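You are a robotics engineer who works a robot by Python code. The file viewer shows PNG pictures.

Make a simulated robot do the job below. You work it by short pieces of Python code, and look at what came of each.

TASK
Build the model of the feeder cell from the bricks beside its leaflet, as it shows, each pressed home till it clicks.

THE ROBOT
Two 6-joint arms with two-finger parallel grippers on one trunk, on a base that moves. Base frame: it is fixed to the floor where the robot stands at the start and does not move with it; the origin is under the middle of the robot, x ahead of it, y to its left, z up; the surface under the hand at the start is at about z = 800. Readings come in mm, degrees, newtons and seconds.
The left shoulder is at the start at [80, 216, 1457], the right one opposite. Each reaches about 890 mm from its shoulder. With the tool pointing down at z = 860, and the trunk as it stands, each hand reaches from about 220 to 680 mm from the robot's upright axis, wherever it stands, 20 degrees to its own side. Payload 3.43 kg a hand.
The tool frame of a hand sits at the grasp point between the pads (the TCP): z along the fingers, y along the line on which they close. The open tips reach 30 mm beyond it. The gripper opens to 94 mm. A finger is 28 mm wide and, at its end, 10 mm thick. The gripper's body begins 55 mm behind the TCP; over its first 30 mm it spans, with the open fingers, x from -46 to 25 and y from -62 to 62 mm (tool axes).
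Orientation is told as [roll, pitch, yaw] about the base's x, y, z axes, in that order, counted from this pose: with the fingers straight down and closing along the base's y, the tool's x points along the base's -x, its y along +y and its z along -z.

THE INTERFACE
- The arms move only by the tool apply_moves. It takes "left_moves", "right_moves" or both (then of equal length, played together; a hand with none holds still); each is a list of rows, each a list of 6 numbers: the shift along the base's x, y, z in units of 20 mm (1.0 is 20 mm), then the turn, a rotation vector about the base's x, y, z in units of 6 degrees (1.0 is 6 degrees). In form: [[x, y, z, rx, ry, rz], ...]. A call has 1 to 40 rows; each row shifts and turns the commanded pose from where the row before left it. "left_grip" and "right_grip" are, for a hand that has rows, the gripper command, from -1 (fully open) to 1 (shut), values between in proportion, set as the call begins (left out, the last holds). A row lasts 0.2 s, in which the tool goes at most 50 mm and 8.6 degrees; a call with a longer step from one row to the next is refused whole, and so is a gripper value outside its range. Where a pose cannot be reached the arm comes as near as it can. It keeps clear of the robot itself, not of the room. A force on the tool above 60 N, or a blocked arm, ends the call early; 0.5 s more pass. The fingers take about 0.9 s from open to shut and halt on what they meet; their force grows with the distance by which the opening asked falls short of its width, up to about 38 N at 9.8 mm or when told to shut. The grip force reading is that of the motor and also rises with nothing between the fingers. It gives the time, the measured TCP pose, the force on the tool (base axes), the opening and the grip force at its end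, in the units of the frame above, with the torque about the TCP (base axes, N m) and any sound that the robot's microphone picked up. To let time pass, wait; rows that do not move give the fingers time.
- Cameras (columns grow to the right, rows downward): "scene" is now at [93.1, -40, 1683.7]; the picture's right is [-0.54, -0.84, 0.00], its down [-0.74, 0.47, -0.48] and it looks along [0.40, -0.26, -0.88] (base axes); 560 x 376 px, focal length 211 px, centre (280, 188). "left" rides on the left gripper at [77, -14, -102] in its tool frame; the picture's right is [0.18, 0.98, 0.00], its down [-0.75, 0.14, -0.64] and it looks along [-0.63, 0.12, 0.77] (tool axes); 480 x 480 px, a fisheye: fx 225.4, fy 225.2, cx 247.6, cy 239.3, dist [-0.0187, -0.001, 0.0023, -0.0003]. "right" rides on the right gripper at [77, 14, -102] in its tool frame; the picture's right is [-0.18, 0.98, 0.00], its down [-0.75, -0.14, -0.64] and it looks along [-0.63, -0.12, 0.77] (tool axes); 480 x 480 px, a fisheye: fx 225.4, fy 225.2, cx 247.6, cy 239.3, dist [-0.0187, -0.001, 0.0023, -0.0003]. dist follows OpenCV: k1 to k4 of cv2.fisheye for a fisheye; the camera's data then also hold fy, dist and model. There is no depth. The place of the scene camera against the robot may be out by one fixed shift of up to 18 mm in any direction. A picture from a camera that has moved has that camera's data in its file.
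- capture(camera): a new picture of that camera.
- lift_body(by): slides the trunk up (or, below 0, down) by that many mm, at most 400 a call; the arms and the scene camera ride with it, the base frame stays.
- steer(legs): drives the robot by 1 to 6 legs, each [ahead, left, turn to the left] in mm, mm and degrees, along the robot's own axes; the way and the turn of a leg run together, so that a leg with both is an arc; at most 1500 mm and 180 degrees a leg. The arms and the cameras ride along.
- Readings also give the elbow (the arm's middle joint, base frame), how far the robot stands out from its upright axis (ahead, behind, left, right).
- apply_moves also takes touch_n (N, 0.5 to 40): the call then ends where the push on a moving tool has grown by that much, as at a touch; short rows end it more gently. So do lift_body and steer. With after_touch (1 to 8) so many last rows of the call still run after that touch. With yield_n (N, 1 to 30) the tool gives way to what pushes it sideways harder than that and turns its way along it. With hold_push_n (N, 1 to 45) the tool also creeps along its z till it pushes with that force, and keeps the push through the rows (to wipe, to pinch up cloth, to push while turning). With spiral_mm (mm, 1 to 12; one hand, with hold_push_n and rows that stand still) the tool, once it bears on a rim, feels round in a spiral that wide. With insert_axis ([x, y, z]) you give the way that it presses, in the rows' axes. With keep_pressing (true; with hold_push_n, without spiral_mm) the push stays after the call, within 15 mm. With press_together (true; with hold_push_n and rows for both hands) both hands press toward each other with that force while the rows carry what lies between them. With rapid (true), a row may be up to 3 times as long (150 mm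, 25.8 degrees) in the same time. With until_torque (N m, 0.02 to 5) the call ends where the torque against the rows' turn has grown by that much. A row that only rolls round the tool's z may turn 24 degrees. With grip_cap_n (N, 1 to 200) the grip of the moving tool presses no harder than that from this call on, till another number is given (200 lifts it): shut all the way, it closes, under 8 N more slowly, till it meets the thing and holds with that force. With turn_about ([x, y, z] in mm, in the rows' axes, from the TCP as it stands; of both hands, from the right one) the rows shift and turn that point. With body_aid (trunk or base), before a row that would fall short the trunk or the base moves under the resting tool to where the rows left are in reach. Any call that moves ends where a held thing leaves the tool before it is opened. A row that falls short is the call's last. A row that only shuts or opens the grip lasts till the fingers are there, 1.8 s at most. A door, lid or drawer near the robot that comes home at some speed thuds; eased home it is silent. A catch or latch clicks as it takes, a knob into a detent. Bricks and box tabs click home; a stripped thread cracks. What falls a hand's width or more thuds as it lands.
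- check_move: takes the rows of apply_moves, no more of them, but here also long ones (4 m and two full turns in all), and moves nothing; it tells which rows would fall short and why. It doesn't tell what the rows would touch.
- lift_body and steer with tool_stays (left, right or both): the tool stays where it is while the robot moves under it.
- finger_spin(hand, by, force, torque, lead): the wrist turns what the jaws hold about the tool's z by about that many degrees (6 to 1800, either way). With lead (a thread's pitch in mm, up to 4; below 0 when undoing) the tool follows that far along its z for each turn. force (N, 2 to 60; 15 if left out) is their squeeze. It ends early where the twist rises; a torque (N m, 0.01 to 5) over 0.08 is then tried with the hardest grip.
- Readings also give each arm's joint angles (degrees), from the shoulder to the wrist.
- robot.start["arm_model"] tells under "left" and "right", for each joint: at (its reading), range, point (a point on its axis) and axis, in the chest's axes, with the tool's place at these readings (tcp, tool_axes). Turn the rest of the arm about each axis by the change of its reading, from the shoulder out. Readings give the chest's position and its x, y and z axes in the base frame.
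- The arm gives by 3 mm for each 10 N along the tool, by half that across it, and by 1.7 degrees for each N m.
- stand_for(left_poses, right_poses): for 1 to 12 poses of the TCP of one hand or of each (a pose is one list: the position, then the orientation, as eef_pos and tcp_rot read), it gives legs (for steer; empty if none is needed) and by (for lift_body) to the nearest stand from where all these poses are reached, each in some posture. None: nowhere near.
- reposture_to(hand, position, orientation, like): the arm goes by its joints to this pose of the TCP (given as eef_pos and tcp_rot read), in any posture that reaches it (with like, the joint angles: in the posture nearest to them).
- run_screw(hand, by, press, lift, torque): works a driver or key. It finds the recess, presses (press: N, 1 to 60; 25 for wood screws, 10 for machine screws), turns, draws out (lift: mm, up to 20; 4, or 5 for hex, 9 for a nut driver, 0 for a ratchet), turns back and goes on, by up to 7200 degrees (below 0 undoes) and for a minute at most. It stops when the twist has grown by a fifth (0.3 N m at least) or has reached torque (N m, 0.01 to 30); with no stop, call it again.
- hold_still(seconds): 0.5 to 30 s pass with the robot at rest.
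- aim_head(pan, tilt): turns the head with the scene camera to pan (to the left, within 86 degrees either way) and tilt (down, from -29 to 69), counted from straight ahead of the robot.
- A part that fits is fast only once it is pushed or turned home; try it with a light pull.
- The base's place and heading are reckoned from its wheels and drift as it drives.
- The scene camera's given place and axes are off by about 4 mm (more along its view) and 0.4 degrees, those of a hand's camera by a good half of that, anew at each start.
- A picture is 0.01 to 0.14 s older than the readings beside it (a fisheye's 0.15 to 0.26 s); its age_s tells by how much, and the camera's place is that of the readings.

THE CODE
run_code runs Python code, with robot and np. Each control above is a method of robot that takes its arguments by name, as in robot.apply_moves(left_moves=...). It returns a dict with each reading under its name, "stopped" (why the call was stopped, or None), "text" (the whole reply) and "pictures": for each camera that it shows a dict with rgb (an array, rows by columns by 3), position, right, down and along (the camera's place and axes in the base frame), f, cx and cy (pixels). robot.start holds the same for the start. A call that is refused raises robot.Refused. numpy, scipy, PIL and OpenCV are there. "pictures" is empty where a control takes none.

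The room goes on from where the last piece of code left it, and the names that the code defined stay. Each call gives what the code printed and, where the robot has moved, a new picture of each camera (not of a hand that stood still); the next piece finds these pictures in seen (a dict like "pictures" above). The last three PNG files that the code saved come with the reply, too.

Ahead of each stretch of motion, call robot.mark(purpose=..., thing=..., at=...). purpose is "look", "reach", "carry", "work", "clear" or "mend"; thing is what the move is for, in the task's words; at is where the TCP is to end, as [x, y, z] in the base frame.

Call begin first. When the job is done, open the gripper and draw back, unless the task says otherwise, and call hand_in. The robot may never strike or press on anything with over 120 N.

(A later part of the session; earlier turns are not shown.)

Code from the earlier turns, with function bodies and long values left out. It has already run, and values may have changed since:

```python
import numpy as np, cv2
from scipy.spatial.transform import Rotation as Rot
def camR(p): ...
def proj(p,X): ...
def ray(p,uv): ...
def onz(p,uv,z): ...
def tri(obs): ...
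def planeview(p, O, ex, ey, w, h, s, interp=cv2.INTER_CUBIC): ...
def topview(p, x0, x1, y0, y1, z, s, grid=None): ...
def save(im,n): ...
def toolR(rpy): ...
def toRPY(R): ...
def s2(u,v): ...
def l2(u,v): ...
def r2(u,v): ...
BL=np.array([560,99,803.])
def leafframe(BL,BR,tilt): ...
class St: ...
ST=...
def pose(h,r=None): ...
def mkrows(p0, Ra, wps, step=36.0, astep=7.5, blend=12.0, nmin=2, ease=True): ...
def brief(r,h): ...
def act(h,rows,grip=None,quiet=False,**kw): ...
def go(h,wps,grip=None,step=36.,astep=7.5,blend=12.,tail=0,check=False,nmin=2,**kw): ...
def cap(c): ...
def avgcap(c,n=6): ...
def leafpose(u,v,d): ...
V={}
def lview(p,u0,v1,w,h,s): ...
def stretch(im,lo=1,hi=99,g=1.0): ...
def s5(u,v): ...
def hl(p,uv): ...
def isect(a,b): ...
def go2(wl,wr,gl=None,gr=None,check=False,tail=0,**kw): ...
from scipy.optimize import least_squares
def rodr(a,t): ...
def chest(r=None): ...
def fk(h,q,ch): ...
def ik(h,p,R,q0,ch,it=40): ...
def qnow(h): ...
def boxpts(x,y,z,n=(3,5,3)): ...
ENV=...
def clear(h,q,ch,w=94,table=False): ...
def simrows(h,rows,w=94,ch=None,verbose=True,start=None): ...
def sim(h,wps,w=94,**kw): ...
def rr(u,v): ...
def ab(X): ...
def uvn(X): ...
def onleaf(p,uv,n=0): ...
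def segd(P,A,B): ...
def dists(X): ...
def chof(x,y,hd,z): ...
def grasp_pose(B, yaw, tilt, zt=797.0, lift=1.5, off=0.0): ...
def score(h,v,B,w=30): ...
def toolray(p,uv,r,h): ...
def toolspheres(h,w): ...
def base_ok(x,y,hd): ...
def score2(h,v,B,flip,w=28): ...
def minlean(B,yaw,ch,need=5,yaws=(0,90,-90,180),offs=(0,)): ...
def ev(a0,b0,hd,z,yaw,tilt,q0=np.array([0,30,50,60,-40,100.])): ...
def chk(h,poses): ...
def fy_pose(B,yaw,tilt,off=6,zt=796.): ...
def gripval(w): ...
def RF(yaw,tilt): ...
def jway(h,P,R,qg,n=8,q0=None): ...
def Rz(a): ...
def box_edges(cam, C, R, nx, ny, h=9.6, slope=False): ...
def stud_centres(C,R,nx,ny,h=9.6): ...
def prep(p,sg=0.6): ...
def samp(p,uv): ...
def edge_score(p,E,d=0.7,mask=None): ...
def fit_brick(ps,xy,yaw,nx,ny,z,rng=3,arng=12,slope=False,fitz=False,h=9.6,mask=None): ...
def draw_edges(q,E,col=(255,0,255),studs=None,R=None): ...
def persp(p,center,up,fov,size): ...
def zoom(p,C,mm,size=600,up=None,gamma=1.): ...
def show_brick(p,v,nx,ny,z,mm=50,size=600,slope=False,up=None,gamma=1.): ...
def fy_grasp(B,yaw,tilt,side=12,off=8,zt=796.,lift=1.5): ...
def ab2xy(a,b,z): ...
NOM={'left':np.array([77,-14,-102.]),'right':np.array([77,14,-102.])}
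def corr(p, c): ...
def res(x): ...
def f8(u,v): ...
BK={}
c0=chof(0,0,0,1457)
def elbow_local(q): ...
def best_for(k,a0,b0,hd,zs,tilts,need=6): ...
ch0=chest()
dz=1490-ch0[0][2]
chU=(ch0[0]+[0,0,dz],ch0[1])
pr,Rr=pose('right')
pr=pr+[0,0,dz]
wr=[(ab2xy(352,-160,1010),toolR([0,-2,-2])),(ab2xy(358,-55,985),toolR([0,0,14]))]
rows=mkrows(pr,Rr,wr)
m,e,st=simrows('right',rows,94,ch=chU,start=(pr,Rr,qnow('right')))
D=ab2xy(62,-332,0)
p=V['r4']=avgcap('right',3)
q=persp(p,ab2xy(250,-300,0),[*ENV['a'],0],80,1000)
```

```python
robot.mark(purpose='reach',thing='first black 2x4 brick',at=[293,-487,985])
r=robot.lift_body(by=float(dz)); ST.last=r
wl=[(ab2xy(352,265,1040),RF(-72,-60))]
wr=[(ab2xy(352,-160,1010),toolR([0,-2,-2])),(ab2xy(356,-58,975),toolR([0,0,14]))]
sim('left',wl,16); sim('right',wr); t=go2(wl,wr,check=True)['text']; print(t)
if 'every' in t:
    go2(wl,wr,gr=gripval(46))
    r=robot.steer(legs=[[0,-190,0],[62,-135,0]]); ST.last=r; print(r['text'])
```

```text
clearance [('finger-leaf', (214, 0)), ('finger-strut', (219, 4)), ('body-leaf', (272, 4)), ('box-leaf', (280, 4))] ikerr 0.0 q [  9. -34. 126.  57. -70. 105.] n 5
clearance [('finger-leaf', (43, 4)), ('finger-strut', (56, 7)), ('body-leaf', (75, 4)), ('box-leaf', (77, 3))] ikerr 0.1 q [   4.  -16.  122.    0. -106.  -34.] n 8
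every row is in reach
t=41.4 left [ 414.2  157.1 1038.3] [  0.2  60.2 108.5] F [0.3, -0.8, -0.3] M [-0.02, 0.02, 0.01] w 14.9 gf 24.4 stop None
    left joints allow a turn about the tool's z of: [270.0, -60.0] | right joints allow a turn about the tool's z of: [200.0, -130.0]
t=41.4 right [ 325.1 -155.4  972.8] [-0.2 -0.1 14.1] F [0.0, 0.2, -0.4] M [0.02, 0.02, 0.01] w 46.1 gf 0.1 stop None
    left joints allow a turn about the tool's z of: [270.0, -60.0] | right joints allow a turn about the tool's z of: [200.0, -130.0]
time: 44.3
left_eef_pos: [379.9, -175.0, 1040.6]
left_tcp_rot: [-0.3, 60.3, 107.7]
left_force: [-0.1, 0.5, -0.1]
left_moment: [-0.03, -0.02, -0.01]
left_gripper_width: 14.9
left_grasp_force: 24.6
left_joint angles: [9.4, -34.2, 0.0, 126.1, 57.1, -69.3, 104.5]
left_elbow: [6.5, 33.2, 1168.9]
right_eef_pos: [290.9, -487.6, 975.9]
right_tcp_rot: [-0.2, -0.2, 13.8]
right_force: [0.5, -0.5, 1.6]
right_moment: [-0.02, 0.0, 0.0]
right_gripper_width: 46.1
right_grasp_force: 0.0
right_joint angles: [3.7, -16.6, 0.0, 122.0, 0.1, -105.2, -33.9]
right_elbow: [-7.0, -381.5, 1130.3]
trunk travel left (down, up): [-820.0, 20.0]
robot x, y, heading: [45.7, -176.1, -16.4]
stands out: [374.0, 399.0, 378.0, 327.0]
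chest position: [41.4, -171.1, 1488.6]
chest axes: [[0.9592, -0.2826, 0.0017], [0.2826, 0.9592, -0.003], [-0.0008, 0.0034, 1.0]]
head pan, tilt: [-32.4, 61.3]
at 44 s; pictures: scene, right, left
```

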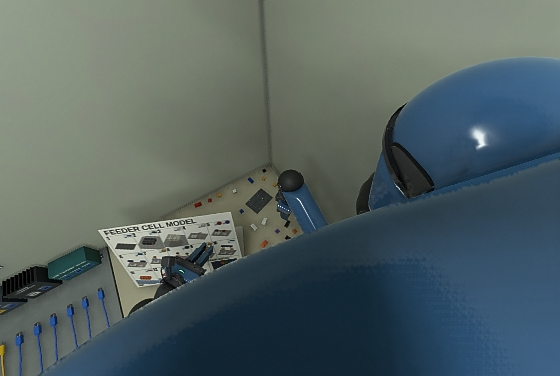

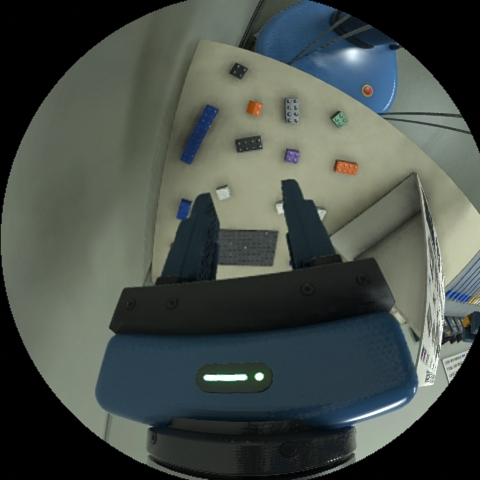

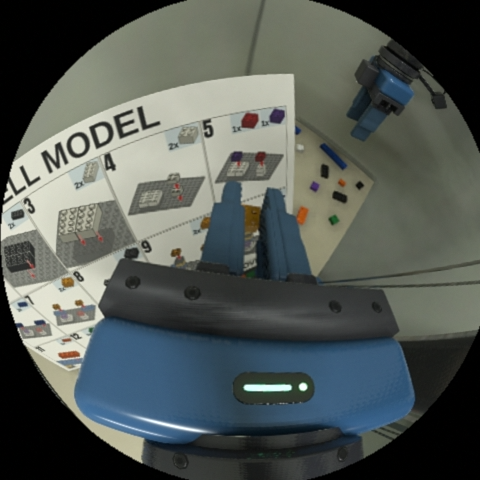

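```python
r=robot.capture(camera='right'); print(r.keys()); print(r['text'][:1500])
def shot(h='right',n=4):
    rs=[robot.capture(camera=h) for _ in range(n)]
    p=dict(rs[-1]['pictures'][h]); p['rgb']=np.clip(np.mean([r['pictures'][h]['rgb'].astype(float) for r in rs],0)+.5,0,255).astype(np.uint8)
    p['spread']=np.ptp([r['pictures'][h]['position'] for r in rs],axis=0)
    return p
p=V['b0']=shot(); print(p['spread'],p['position'],p['age_s'])
for k in ('blackA','blackB','purple','orange','green','k2A','beam','w2A'):
    b=BK[k]; v=fit_brick(p,b['v'][:2],b['v'][2],b['nx'],b['ny'],796.5,rng=5,arng=0); print(k,np.round(v,1),np.round(v-b['v'],1))
```

```text
dict_keys(['stopped', 'text', 'taken', 'pictures'])
taken
[0. 0. 0.] [ 211.2 -490.5 1077.2] 0.193
blackA [ 288.  -486.   105.3] [-4.9  0.8  1.1]
blackB [ 239.1 -441.1   11.8] [-5.8 -2.9  4.2]
purple [ 299.8 -430.1   -6.4] [-4.6  0.1 -2.2]
orange [ 305.  -351.6   89.2] [-4.7 -0.2 -1.2]
green [ 240.8 -376.7   49.9] [-4.7 -0.6 -2. ]
k2A [ 196.  -503.   -26.8] [-5.8 -0.  -0.6]
beam [ 277.5 -548.9  -26.6] [-5.  -1.   0.4]
w2A [ 359.4 -517.    16.4] [-5.1 -1.4 -6.8]
at 44 s; pictures: none, as the robot has not moved
```

```python
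SH=np.array([-5.,-0.7,0])
for k in BK: BK[k]['v']=BK[k]['v']+SH
ENV['back']+=SH[:2]@ENV['a']; ENV['right']+=SH[:2]@ENV['b']; ENV['BL']=BL+SH
ZT=797.
v=np.array([288.,-486.5,104.5])
P=np.array([v[0],v[1],ZT+33+32]); R=toolR([0,0,v[2]-90])
sim('right',[(P,R)],46)
robot.mark(purpose='reach',thing='first black 2x4 brick',at=[v[0],v[1],ZT+33])
r=go('right',[(P,R)],tail=2); print(r['chest position'],r['chest axes'])
p=V['b1']=shot()
for z in (795,797,799): print(z,fit_brick(p,v[:2],v[2],4,2,z,rng=2,arng=0))
v4=fit_brick(p,v[:2],v[2],4,2,797,rng=2,arng=0,fitz=True); print(v4)
v5=fit_brick([p,V['b0']],v[:2],v[2],4,2,797,rng=2,arng=0,fitz=True); print(v5)
save(np.hstack([show_brick(p,v4,4,2,v4[3],60,700,gamma=.6),zoom(p,[*v4[:2],v4[3]+5],60,700,gamma=.6)['rgb']]),'a.png')
save(cv2.resize(p['rgb'][150:290,170:330],None,fx=8,fy=8,interpolation=cv2.INTER_CUBIC),'b.png')
```

```text
clearance [('body-right', (56, 5)), ('cam-right', (59, 5)), ('finger-right', (73, 0)), ('upper-right', (74, 0))] ikerr 0.0 q [  4. -16. 101.   0. -85. -35.] n 6
t=46.5 right [ 288.6 -489.8  859.9] [-0.1 -0.1 14.3] F [-0.1, 0.1, 0.1] M [0.0, -0.02, 0.02] w 46.1 gf 0.1 stop None
    right joints allow a turn about the tool's z of: [200.0, -130.0]
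[42.8, -175.8, 1487.6] [[0.9592, -0.2828, -0.0001], [0.2828, 0.9592, 0.0001], [0.0001, -0.0001, 1.0]]
795 [ 290.42000332 -486.3761049   102.97415992]
797 [ 290.39792349 -490.52595304  104.58636741]
799 [ 289.43340832 -490.64698489  104.67795435]
[ 291.05793967 -490.4337871   104.53149494  795.78145662]
[ 288.40375661 -490.67721128  104.84877702  800.5928239 ]
at 47 s; pictures: scene, right, left, a.png, b.png
```

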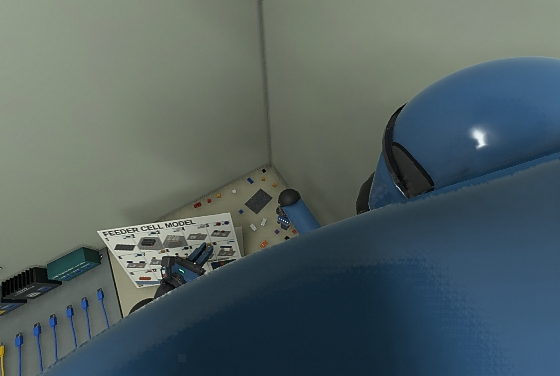

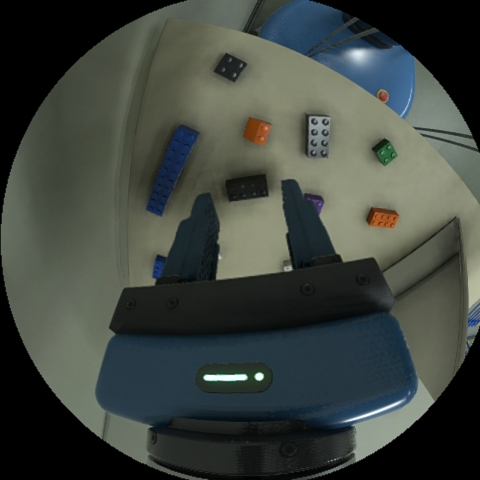

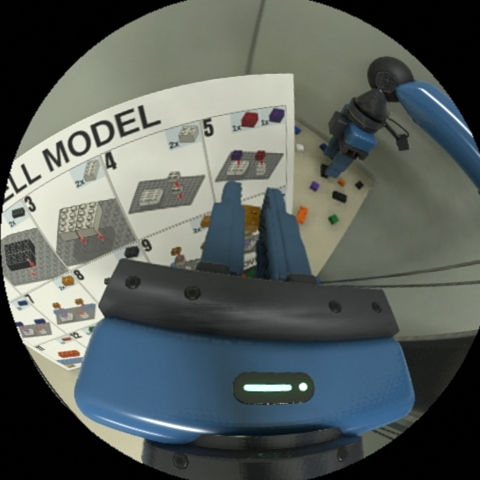

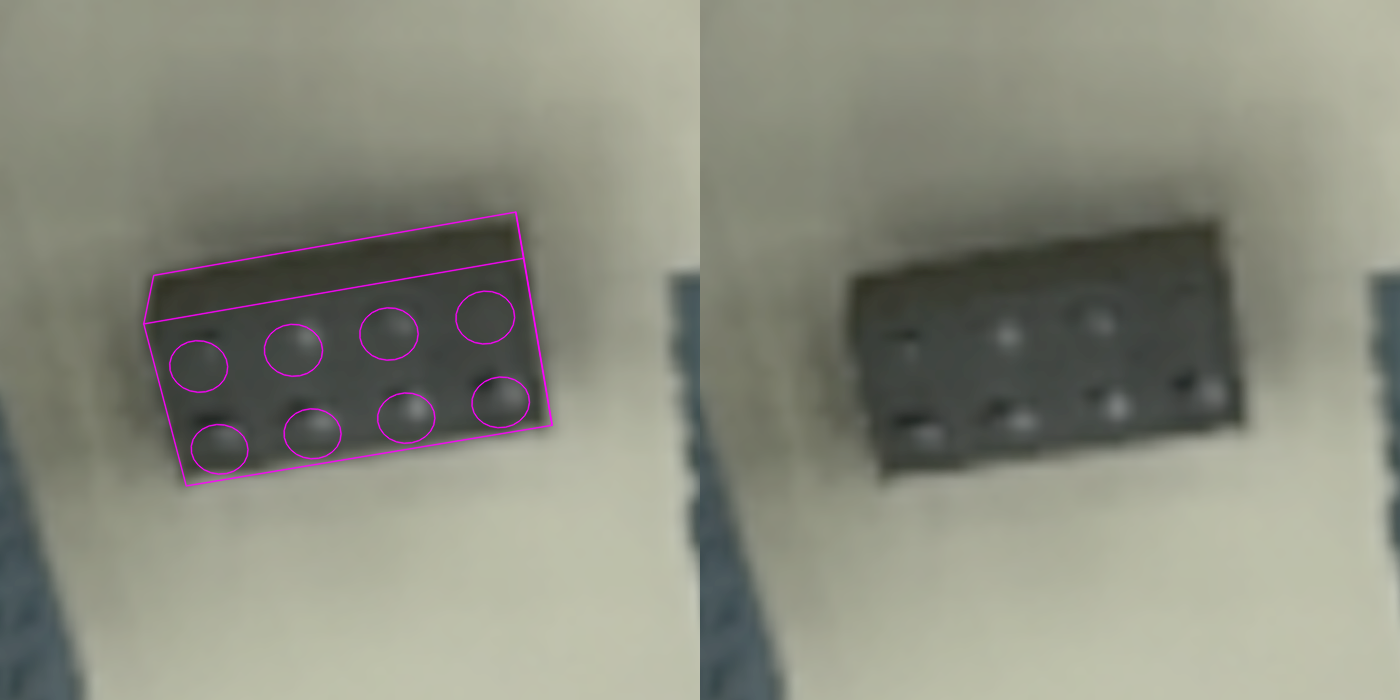

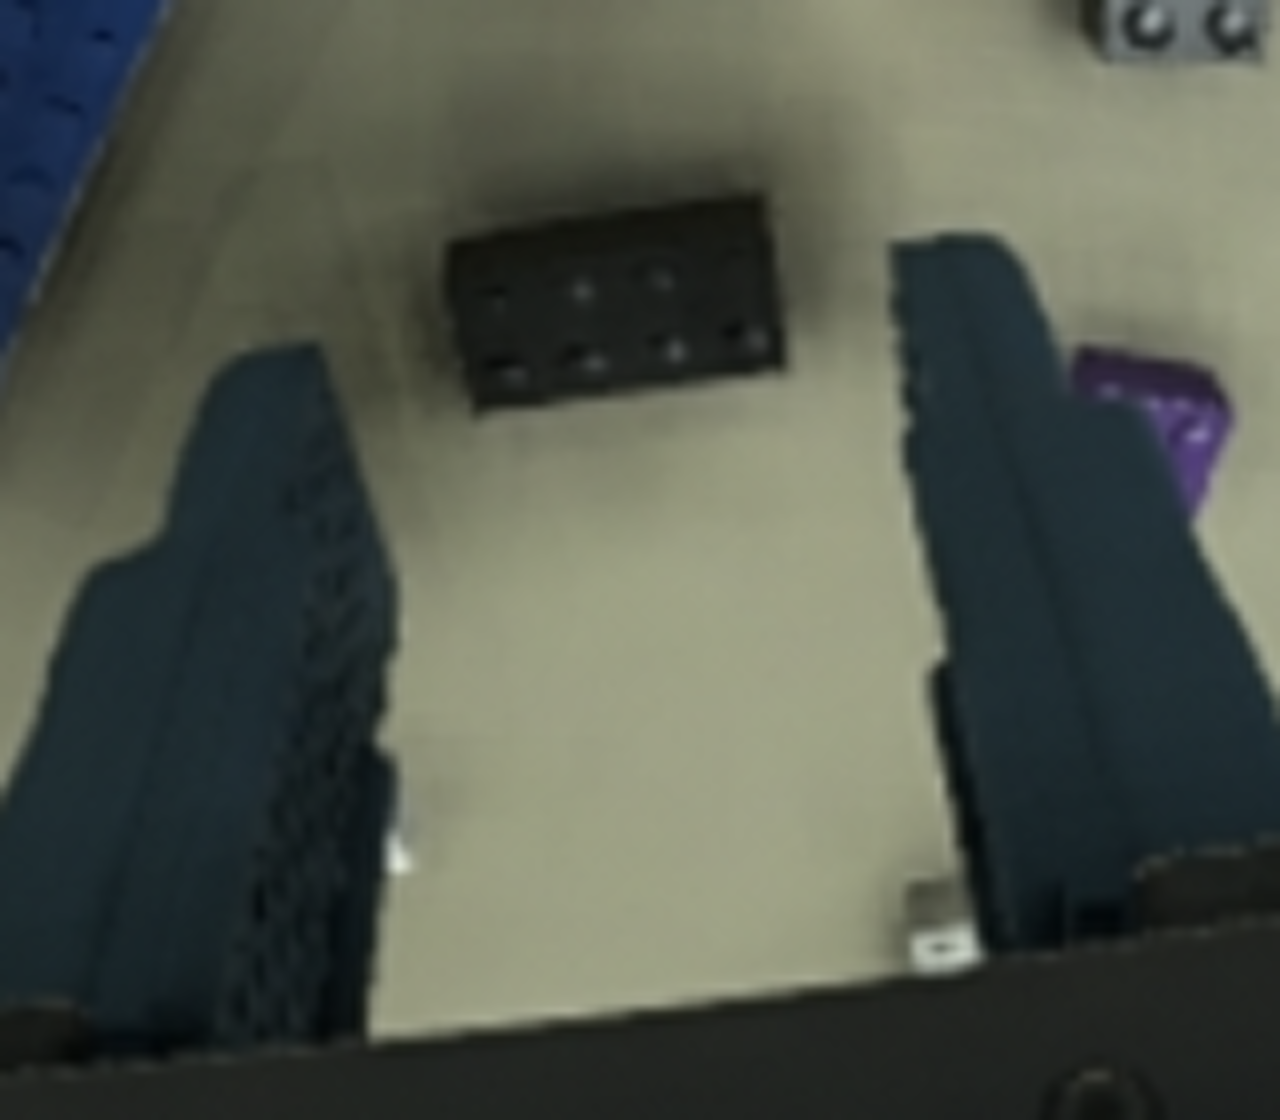

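```python
SH2=np.array([-2.6,-3.8,0])-SH
for k in BK: BK[k]['v']=BK[k]['v']+SH2
ENV['back']+=SH2[:2]@ENV['a']; ENV['right']+=SH2[:2]@ENV['b']; ENV['BL']=ENV['BL']+SH2
v=np.array([290.0,-490.6,104.6]); R=toolR([0,0,v[2]-90])
p0,Ra=pose('right')
rows=mkrows(p0,Ra,[(np.array([v[0],v[1],833.]),R)],step=5,ease=False)+[[0,0,-1/20,0,0,0]]*10+[[0,0,3/20,0,0,0]]
r=act('right',rows,touch_n=2,after_touch=1)
p=V['b2']=shot()
for z in (795,797,799): print(z,fit_brick(p,v[:2],v[2],4,2,z,rng=2,arng=0))
print(fit_brick([p,V['b1']],v[:2],v[2],4,2,797,rng=1,arng=0,fitz=True))
save(cv2.resize(p['rgb'][150:290,170:330],None,fx=8,fy=8,interpolation=cv2.INTER_CUBIC),'b.png')
```

```text
t=50.4 right [ 290.3 -489.3  833.1] [ 0.   0.1 14.8] F [0.1, -0.4, -0.3] M [0.02, 0.02, -0.01] w 46.1 gf 0.1 stop None
    right joints allow a turn about the tool's z of: [200.0, -130.0] | a touch in row 12; it went on from row 17
795 [ 292.69753548 -488.61661937  104.94545732]
797 [ 291.48212815 -488.75067196  105.08069559]
799 [ 290.36304124 -488.8772266   105.2341194 ]
[ 289.26959817 -490.12778557  105.07424285  800.11959296]
at 50 s; pictures: scene, right, b.png
```

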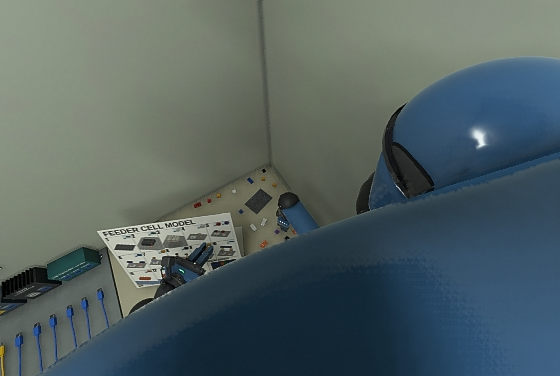

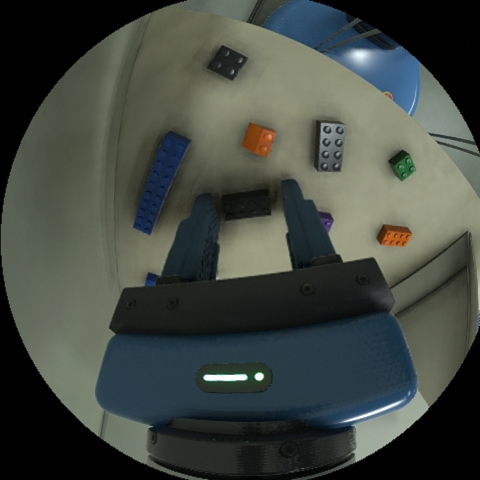

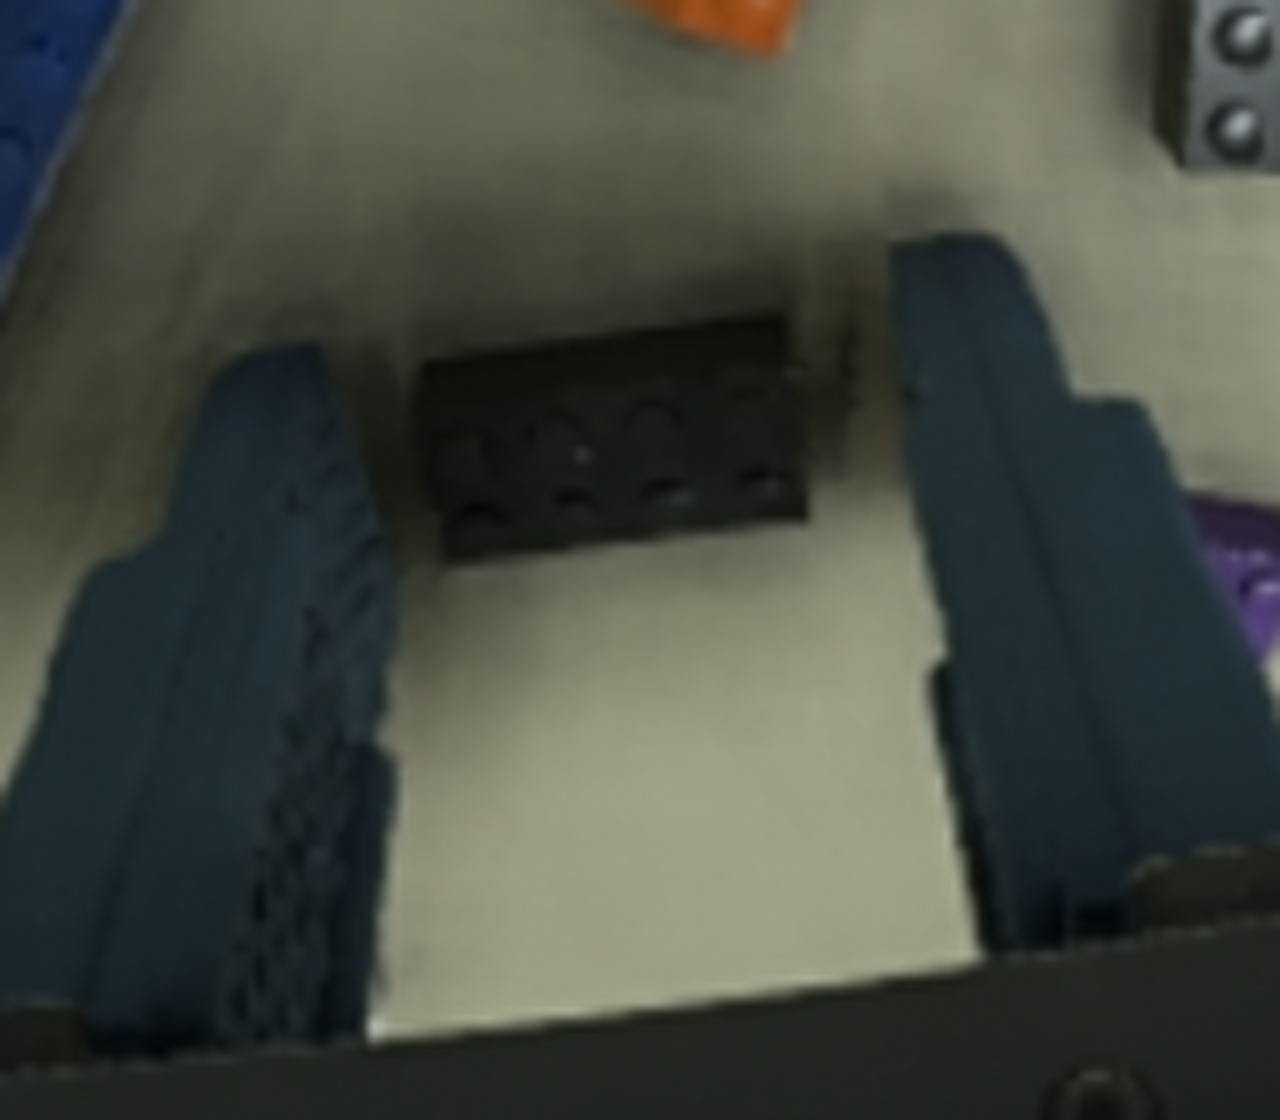

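```python
ZT=800.; ENV['zt']=800.
r=act('right',[[0.]*6],grip=1)
p=V['b3']=shot()
v=fit_brick(p,(289.8,-489),104.8,4,2,ZT,rng=1,arng=0); print(v)
save(np.hstack([show_brick(p,v,4,2,ZT,60,700,gamma=.5),zoom(p,[*v[:2],ZT+5],60,700,gamma=.5)['rgb']]),'a.png')
print(r['text'])
```

```text
t=51.5 right [ 290.1 -488.9  833.5] [ 0.4  0.  14.9] F [0.1, -1.0, 0.4] M [0.04, 0.01, 0.0] w 31.9 gf 38.1 stop None
    right joints allow a turn about the tool's z of: [200.0, -130.0]
[ 288.32274256 -489.26872499  110.40896939]
time: 51.5
left_eef_pos: [379.0, -179.1, 1038.8]
left_tcp_rot: [-0.4, 60.2, 107.6]
left_force: [0.2, -0.2, 0.1]
left_mean force: [0.18, -0.06, 0.36]
left_moment: [-0.05, -0.01, 0.0]
left_gripper_width: 14.9
left_grasp_force: 24.6
left_joint angles: [9.4, -34.2, 0.0, 126.1, 57.1, -69.3, 104.6]
left_elbow: [8.4, 29.3, 1168.0]
right_eef_pos: [290.1, -488.9, 833.5]
right_tcp_rot: [0.4, 0.0, 14.9]
right_force: [0.1, -1.0, 0.4]
right_mean force: [-0.03, -0.21, -0.01]
right_moment: [0.04, 0.01, 0.0]
right_gripper_width: 31.9
right_grasp_force: 38.1
right_joint angles: [3.5, -15.1, 0.0, 95.3, 0.3, -80.5, -34.9]
right_elbow: [3.0, -386.6, 1131.4]
right joints allow a turn about the tool's z of: [200.0, -130.0]
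trunk travel left (down, up): [-820.0, 20.0]
robot x, y, heading: [42.2, -175.1, -16.5]
stands out: [374.0, 399.0, 378.0, 328.0]
chest position: [42.8, -175.7, 1487.6]
chest axes: [[0.9592, -0.2828, -0.0001], [0.2828, 0.9592, 0.0], [0.0001, 0.0, 1.0]]
head pan, tilt: [-32.4, 61.3]
at 52 s; pictures: scene, right, a.png
```

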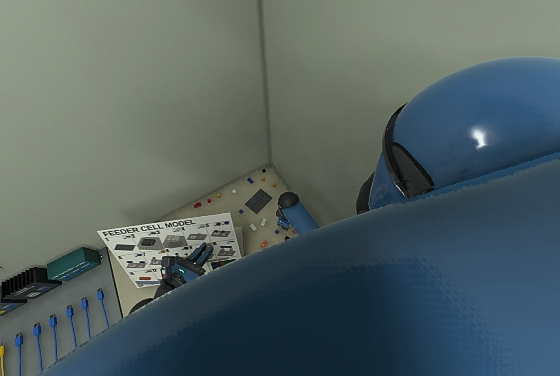

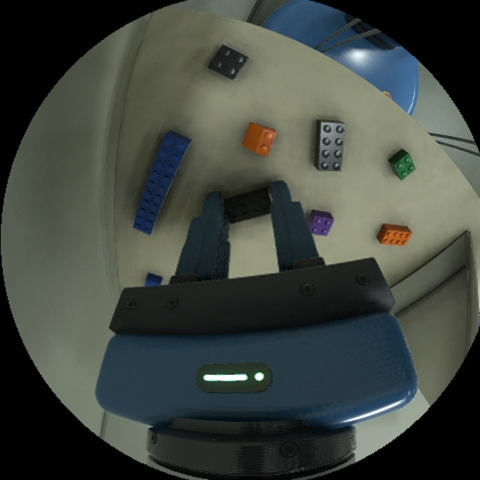

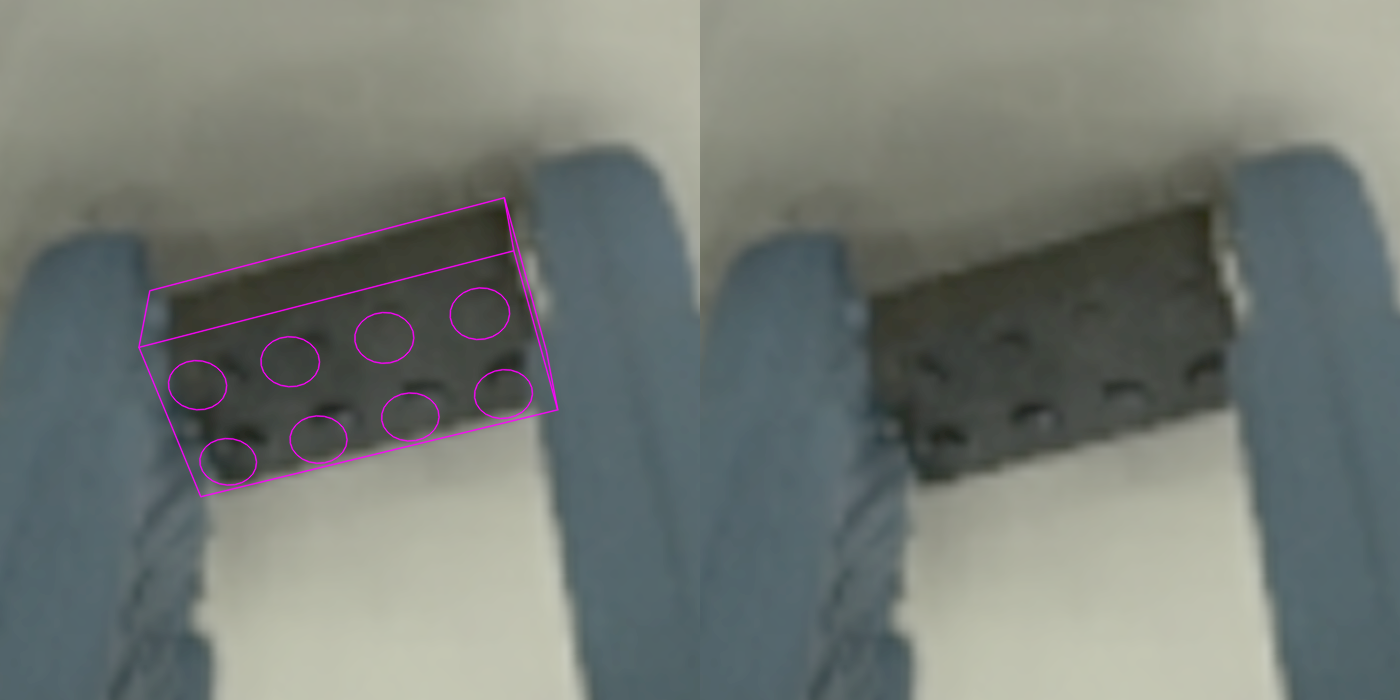

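```python
def crop(p,g=.5,s=12,box=(175,235,210,290)):
    im=cv2.resize(p['rgb'][box[0]:box[1],box[2]:box[3]],None,fx=s,fy=s,interpolation=cv2.INTER_CUBIC); return (255*(im/255.)**g).astype(np.uint8)
V['b3']=shot(n=12)
save(np.vstack([crop(V['b2']),crop(V['b3'])]),'a.png')
save(cv2.resize(shot('left')['rgb'][60:200,310:450],None,fx=8,fy=8,interpolation=cv2.INTER_CUBIC),'b.png')
```

```text
at 52 s; pictures: a.png, b.png
```

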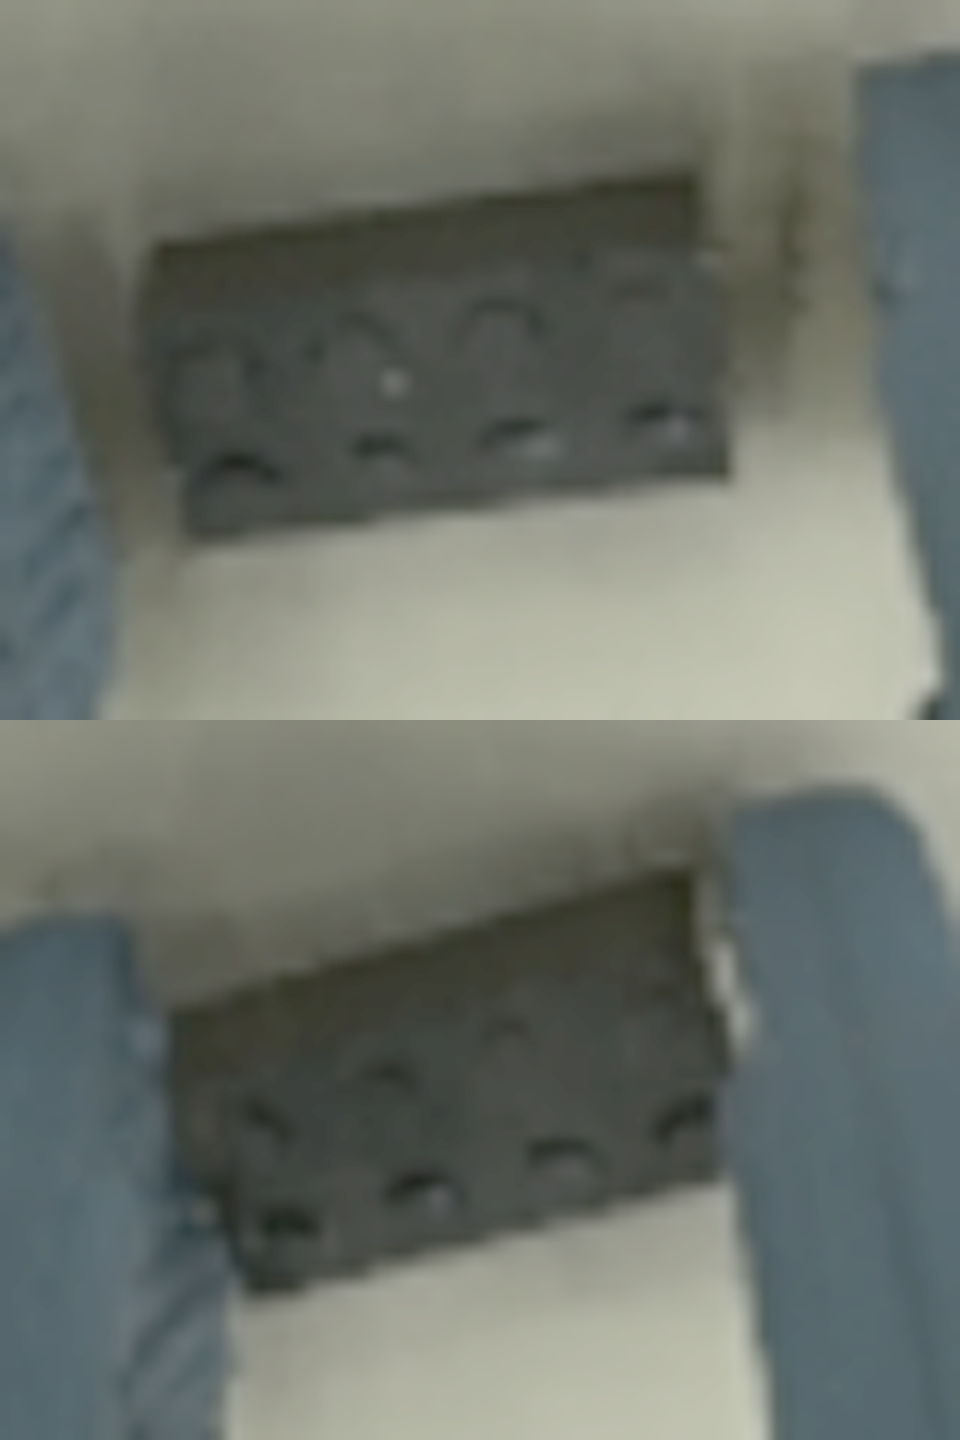

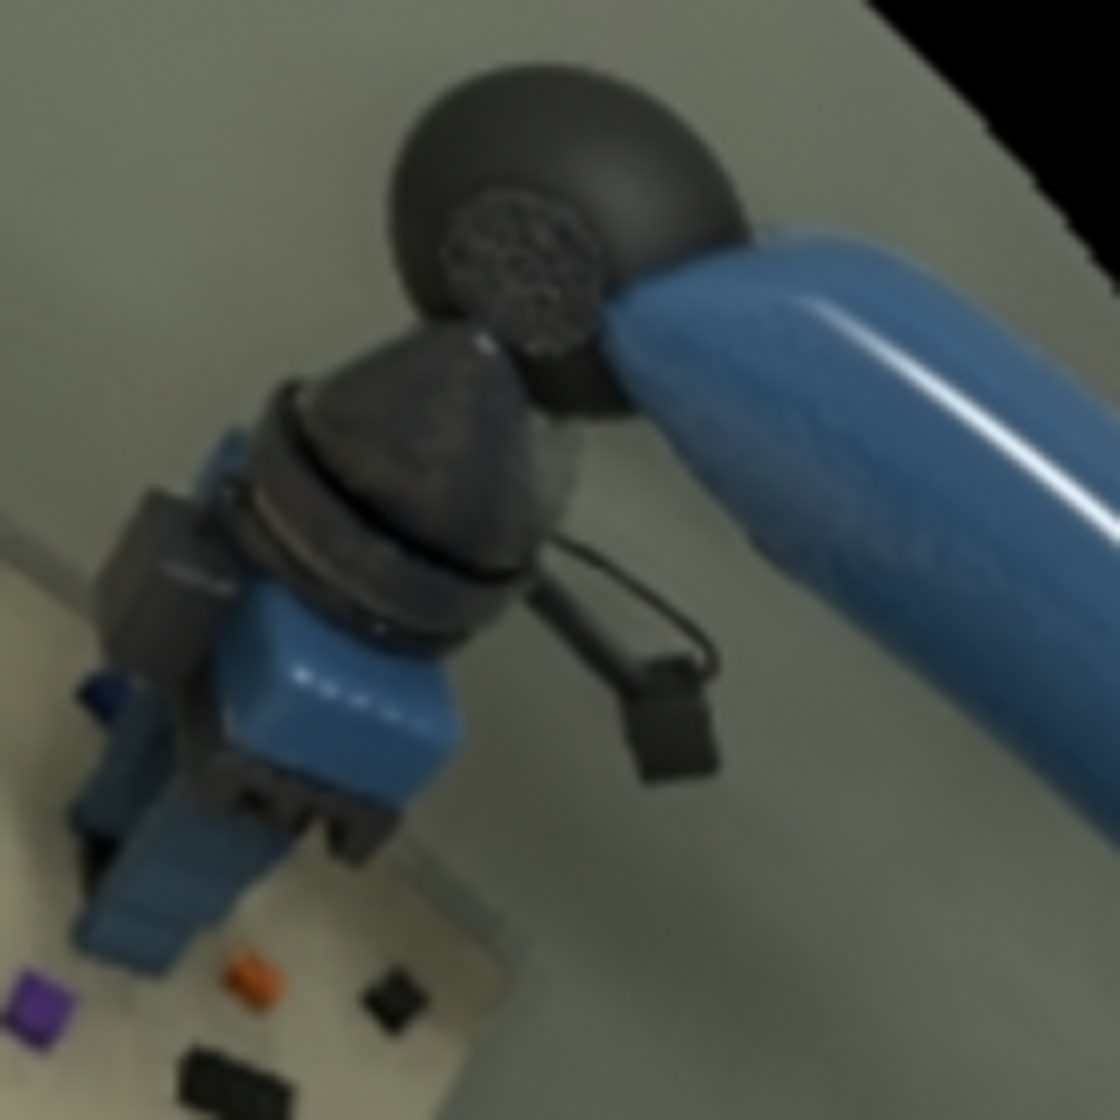

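```python
p=V['b3']; pp,RR=pose('right')
def c12(u,v): return np.array([210+(u+.5)/12-.5,175+(v+.5)/12-.5])
def pnp(p,pts,x0):
    def res(x):
        R=Rot.from_euler('xyz',x[3:6],degrees=True).as_matrix()
        return np.concatenate([proj(p,x[:3]+R@np.array(X))-c12(*uv) for X,uv in pts]+[(x[2:3]-x0[2])*0.1])
    r=least_squares(res,x0); return np.round(r.x,1),np.round(r.fun,1)
# brick frame: x along its length (to the picture's right), y toward the camera
pts=[((-15.9,7.9,0),(165,297)),((15.9,7.9,0),(695,147)),((-15.9,-7.9,9.6),(243,580)),((-12,-1.6,10.4),(288,500)),((-4,-1.6,10.4),(423,462)),((4,-1.6,10.4),(560,427)),((12,-1.6,10.4),(697,388))]
print(pnp(p,pts,np.array([290,-489,800,0,0,105.])))
pts=[((-15.9,7.9,0),(155,243)),((15.9,7.9,0),(698,170)),((-15.9,-7.9,9.6),(183,543)),((15.9,-7.9,9.6),(732,478)),((-12,-1.6,10.4),(238,462)),((-4,-1.6,10.4),(380,445)),((4,-1.6,10.4),(520,430)),((12,-1.6,10.4),(663,413))]
print(pnp(V['b2'],pts,np.array([290,-489,800,0,0,105.])))
```

```text
(array([ 291.1, -488.6,  794. ,    8.6,    8.2,  106.7]), array([-0.2, -0.9, -0.2, -0.2,  0.5,  0.5,  0.1,  0. ,  0.1,  0.1, -0. ,
        0. , -0.2,  0.3, -0.6]))
(array([ 292.5, -488.8,  794.9,    4.3,    3. ,  100.3]), array([-0.5, -0.7, -0.1, -0.1,  0.6,  0.4, -0.1,  0.5,  0.2,  0.1, -0. ,
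        0. ,  0. , -0.1, -0.2, -0. , -0.5]))
at 52 s; pictures: none, as the robot has not moved
```

```python
save(np.vstack([crop(V['r2'],.6,8,(165,245,160,345)),crop(V['b2'],.6,8,(165,245,160,345))]),'a.png')
for k in ('beam','blackB','orange','k2A','green'):
    b=BK[k]
    print(k,[np.round(fit_brick(V[n],b['v'][:2],b['v'][2],b['nx'],b['ny'],797,rng=2,arng=0,fitz=True),1) for n in ('b1','b2','b3')])
```

```text
beam [array([ 278.9, -553.4,  -27.1,  797.8]), array([ 280.8, -551.2,  -27.2,  796.5]), array([ 278.5, -552. ,  -27.1,  795.9])]
blackB [array([ 241.5, -442.8,    8.6,  798. ]), array([ 243.6, -440.7,    7.9,  796.2]), array([ 241.2, -441.5,    7.8,  795.9])]
orange [array([ 307.5, -355.4,   89. ,  796.5]), array([ 310.4, -352.7,   89.1,  794. ]), array([ 307.8, -353.6,   89.3,  793.9])]
k2A [array([ 197.9, -507.4,  -28.2,  798.1]), array([ 199.8, -505.5,  -28.4,  796.2]), array([ 197.5, -506.1,  -23.5,  797. ])]
green [array([ 242.7, -381. ,   50.6,  797.9]), array([ 244.9, -378.9,   50.7,  795.8]), array([ 242.5, -379.5,   50.6,  795.4])]
at 52 s; pictures: a.png
```

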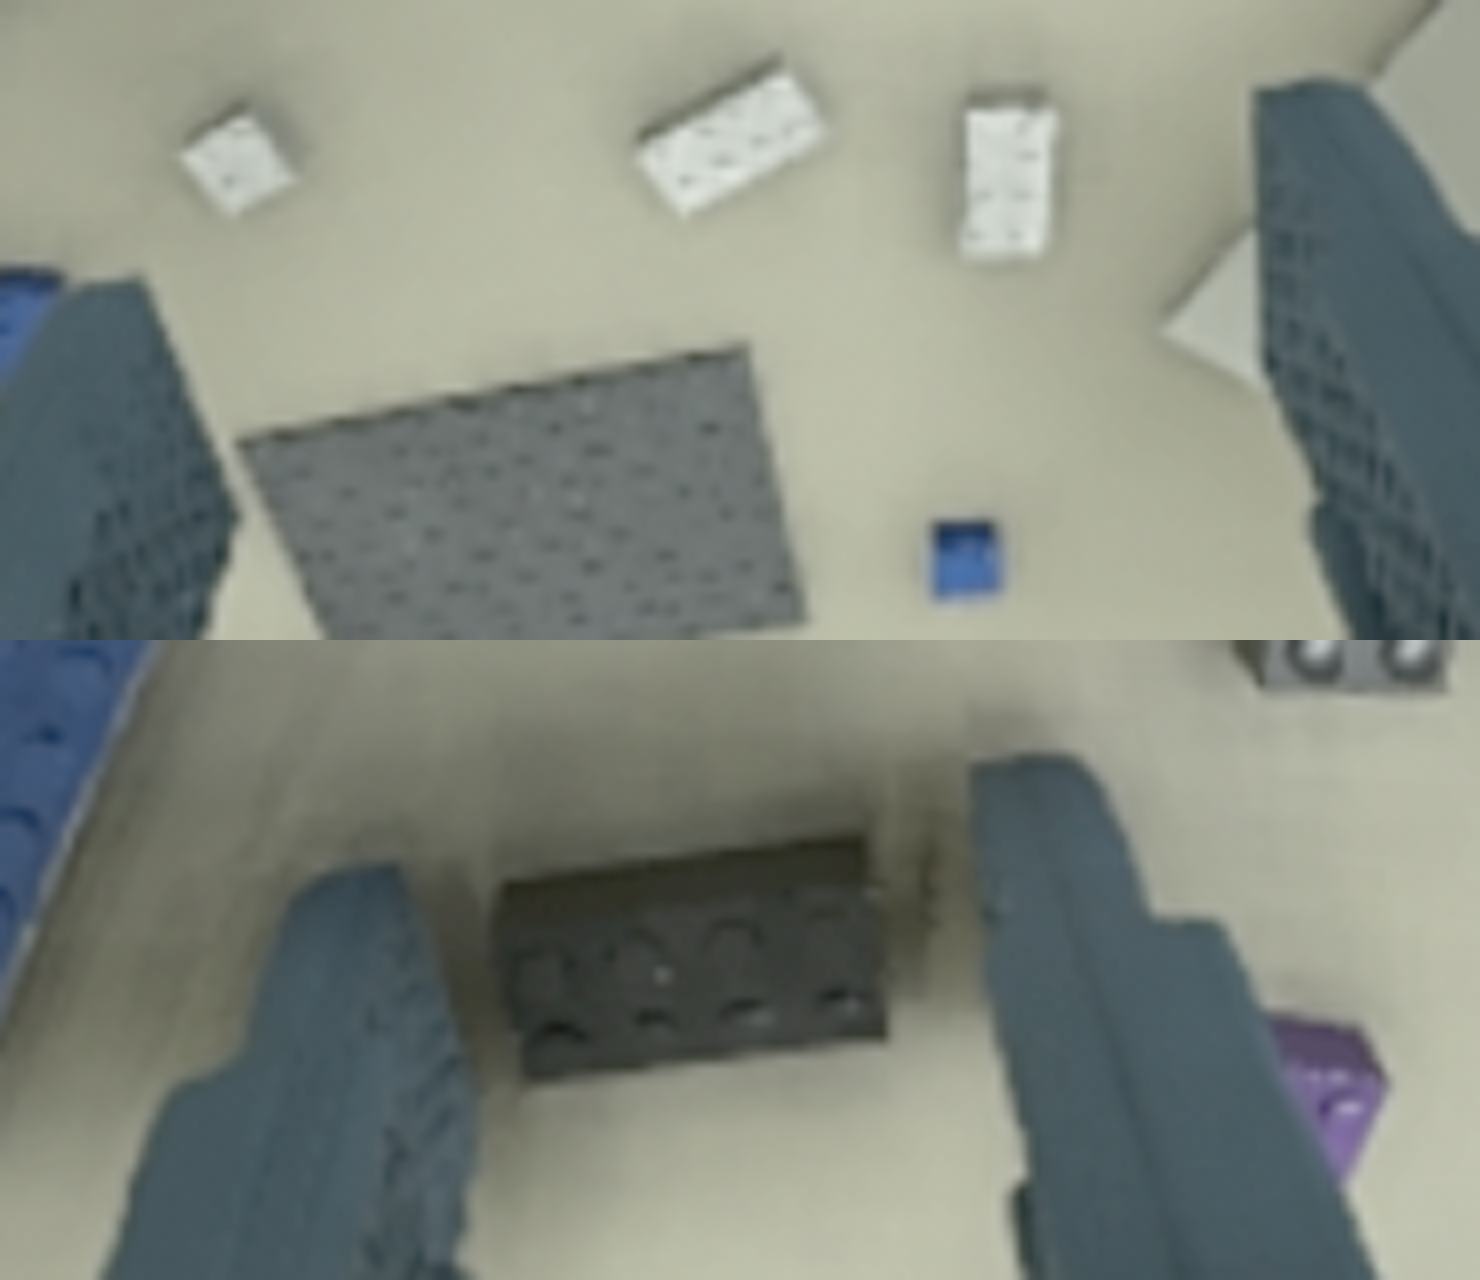

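```python
def toolcam(p,h='right'):
    # the picture with the nominal camera pose in tool axes
    s=1 if h=='right' else -1
    q=dict(p); q['position']=CAMT[h][0].copy(); q['right'],q['down'],q['along']=CAMT[h][1]; return q
# mean mount rotation from the readings of the start
CAMT={}
al=np.array([-0.6318,-0.1188,0.766]); al/=np.linalg.norm(al); rt=np.array([-0.1848,0.9828,0]); rt-=al*(rt@al); rt/=np.linalg.norm(rt)
CAMT['right']=(NOM['right'].copy(),np.array([rt,np.cross(al,rt),al])); print(CAMT['right'][1])
def c8(u,v): return np.array([160+(u+.5)/8-.5,165+(v+.5)/8-.5])
T=toolcam(V['b2'])
obsT=[(c8(143,277),-47.05),(c8(1253,92),47.05),(c8(399,222),-23.05),(c8(972,125),23.05),(c12(130,195),-15.95),(c12(728,85),15.95)]
def res(x): return np.concatenate([proj(T,np.array([x[0],x[1]+y+np.sign(y)*x[3],x[2]]))-uv for uv,y in obsT])
rs=least_squares(res,[14,0,30,0]); print(np.round(rs.x,2),np.round(rs.fun,2))
for uv,y in [(c8(240,517),-47.05),(c8(1262,368),47.05),(c8(478,465),-23.05)]:
    d=ray(T,uv); o=T['position']; print(o+d*(rs.x[2]-o[2])/d[2])
for n in ('R0','r1','r2','b0','b1','b2','b3'): print(n,np.round(V[n]['position'],1),np.round(toRPY(camR(V[n]).T@CAMT['right'][1]),2),np.round(V[n]['position']-camR(V[n]).T@CAMT['right'][1]@NOM['right'],1))
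```

```text
[[-1.84795668e-01  9.82776964e-01  6.72346435e-18]
 [-7.52791843e-01 -1.41550603e-01 -6.42859136e-01]
 [-6.31787150e-01 -1.18797584e-01  7.65984420e-01]]
[12.14 -0.11 31.48  0.94] [ 0.12 -0.11  0.22 -0.18  0.32  0.07 -0.14  0.22 -0.5  -0.35 -0.01  0.34]
[-15.00448596 -48.3463419   31.47553886]
[-15.69194002  47.95063005  31.47553886]
[-13.61763579 -24.14234997  31.47553886]
R0 [ 288.7 -537.  1113.3] [ 0.01 -0.    0.02] [ 365.7 -551.  1011.3]
r1 [ 427.9 -520.9 1000.6] [  0.05 -29.95  49.52] [ 514.9 -440.4  950.6]
r2 [ 220.5 -405.8 1097.4] [ 0.07 -3.12  0.35] [ 303.  -419.2  999.7]
b0 [ 211.2 -490.5 1077.2] [-0.22 -0.06 14.06] [ 289.5 -485.7  975.3]
b1 [ 209.3 -495.2  963.2] [-0.    0.04 14.43] [ 287.3 -489.6  861.2]
b2 [ 212.  -493.7  934. ] [ 0.06  0.04 14.85] [ 289.9 -487.4  831.9]
b3 [ 210.7 -495.4  934.2] [ 0.47  0.25 14.89] [ 288.1 -488.5  831.8]
at 52 s; pictures: none, as the robot has not moved
```

```python
robot.mark(purpose='mend',thing='first black 2x4 brick',at=[290,-489,832])
r=act('right',[[0.]*6,[0.]*6,[0,0,-1/20,0,0,0]],grip=gripval(38))
V['b4']=shot()
r=act('right',[[0.]*6],grip=1,grip_cap_n=6)
V['b5']=shot()
save(np.vstack([crop(V['b4']),crop(V['b5'])]),'a.png')
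```

```text
t=53.1 right [ 289.7 -490.2  832.4] [ 0.4  0.  14.9] F [1.0, -0.5, -0.5] M [0.0, 0.03, 0.01] w 38.0 gf 0.0 stop None
    right joints allow a turn about the tool's z of: [200.0, -130.0]
t=54.3 right [ 289.9 -488.7  832.5] [ 0.4  0.  14.9] F [0.8, 0.0, -0.2] M [0.0, 0.03, 0.0] w 32.6 gf 6.7 stop None
    right joints allow a turn about the tool's z of: [200.0, -130.0]
at 54 s; pictures: scene, a.png
```

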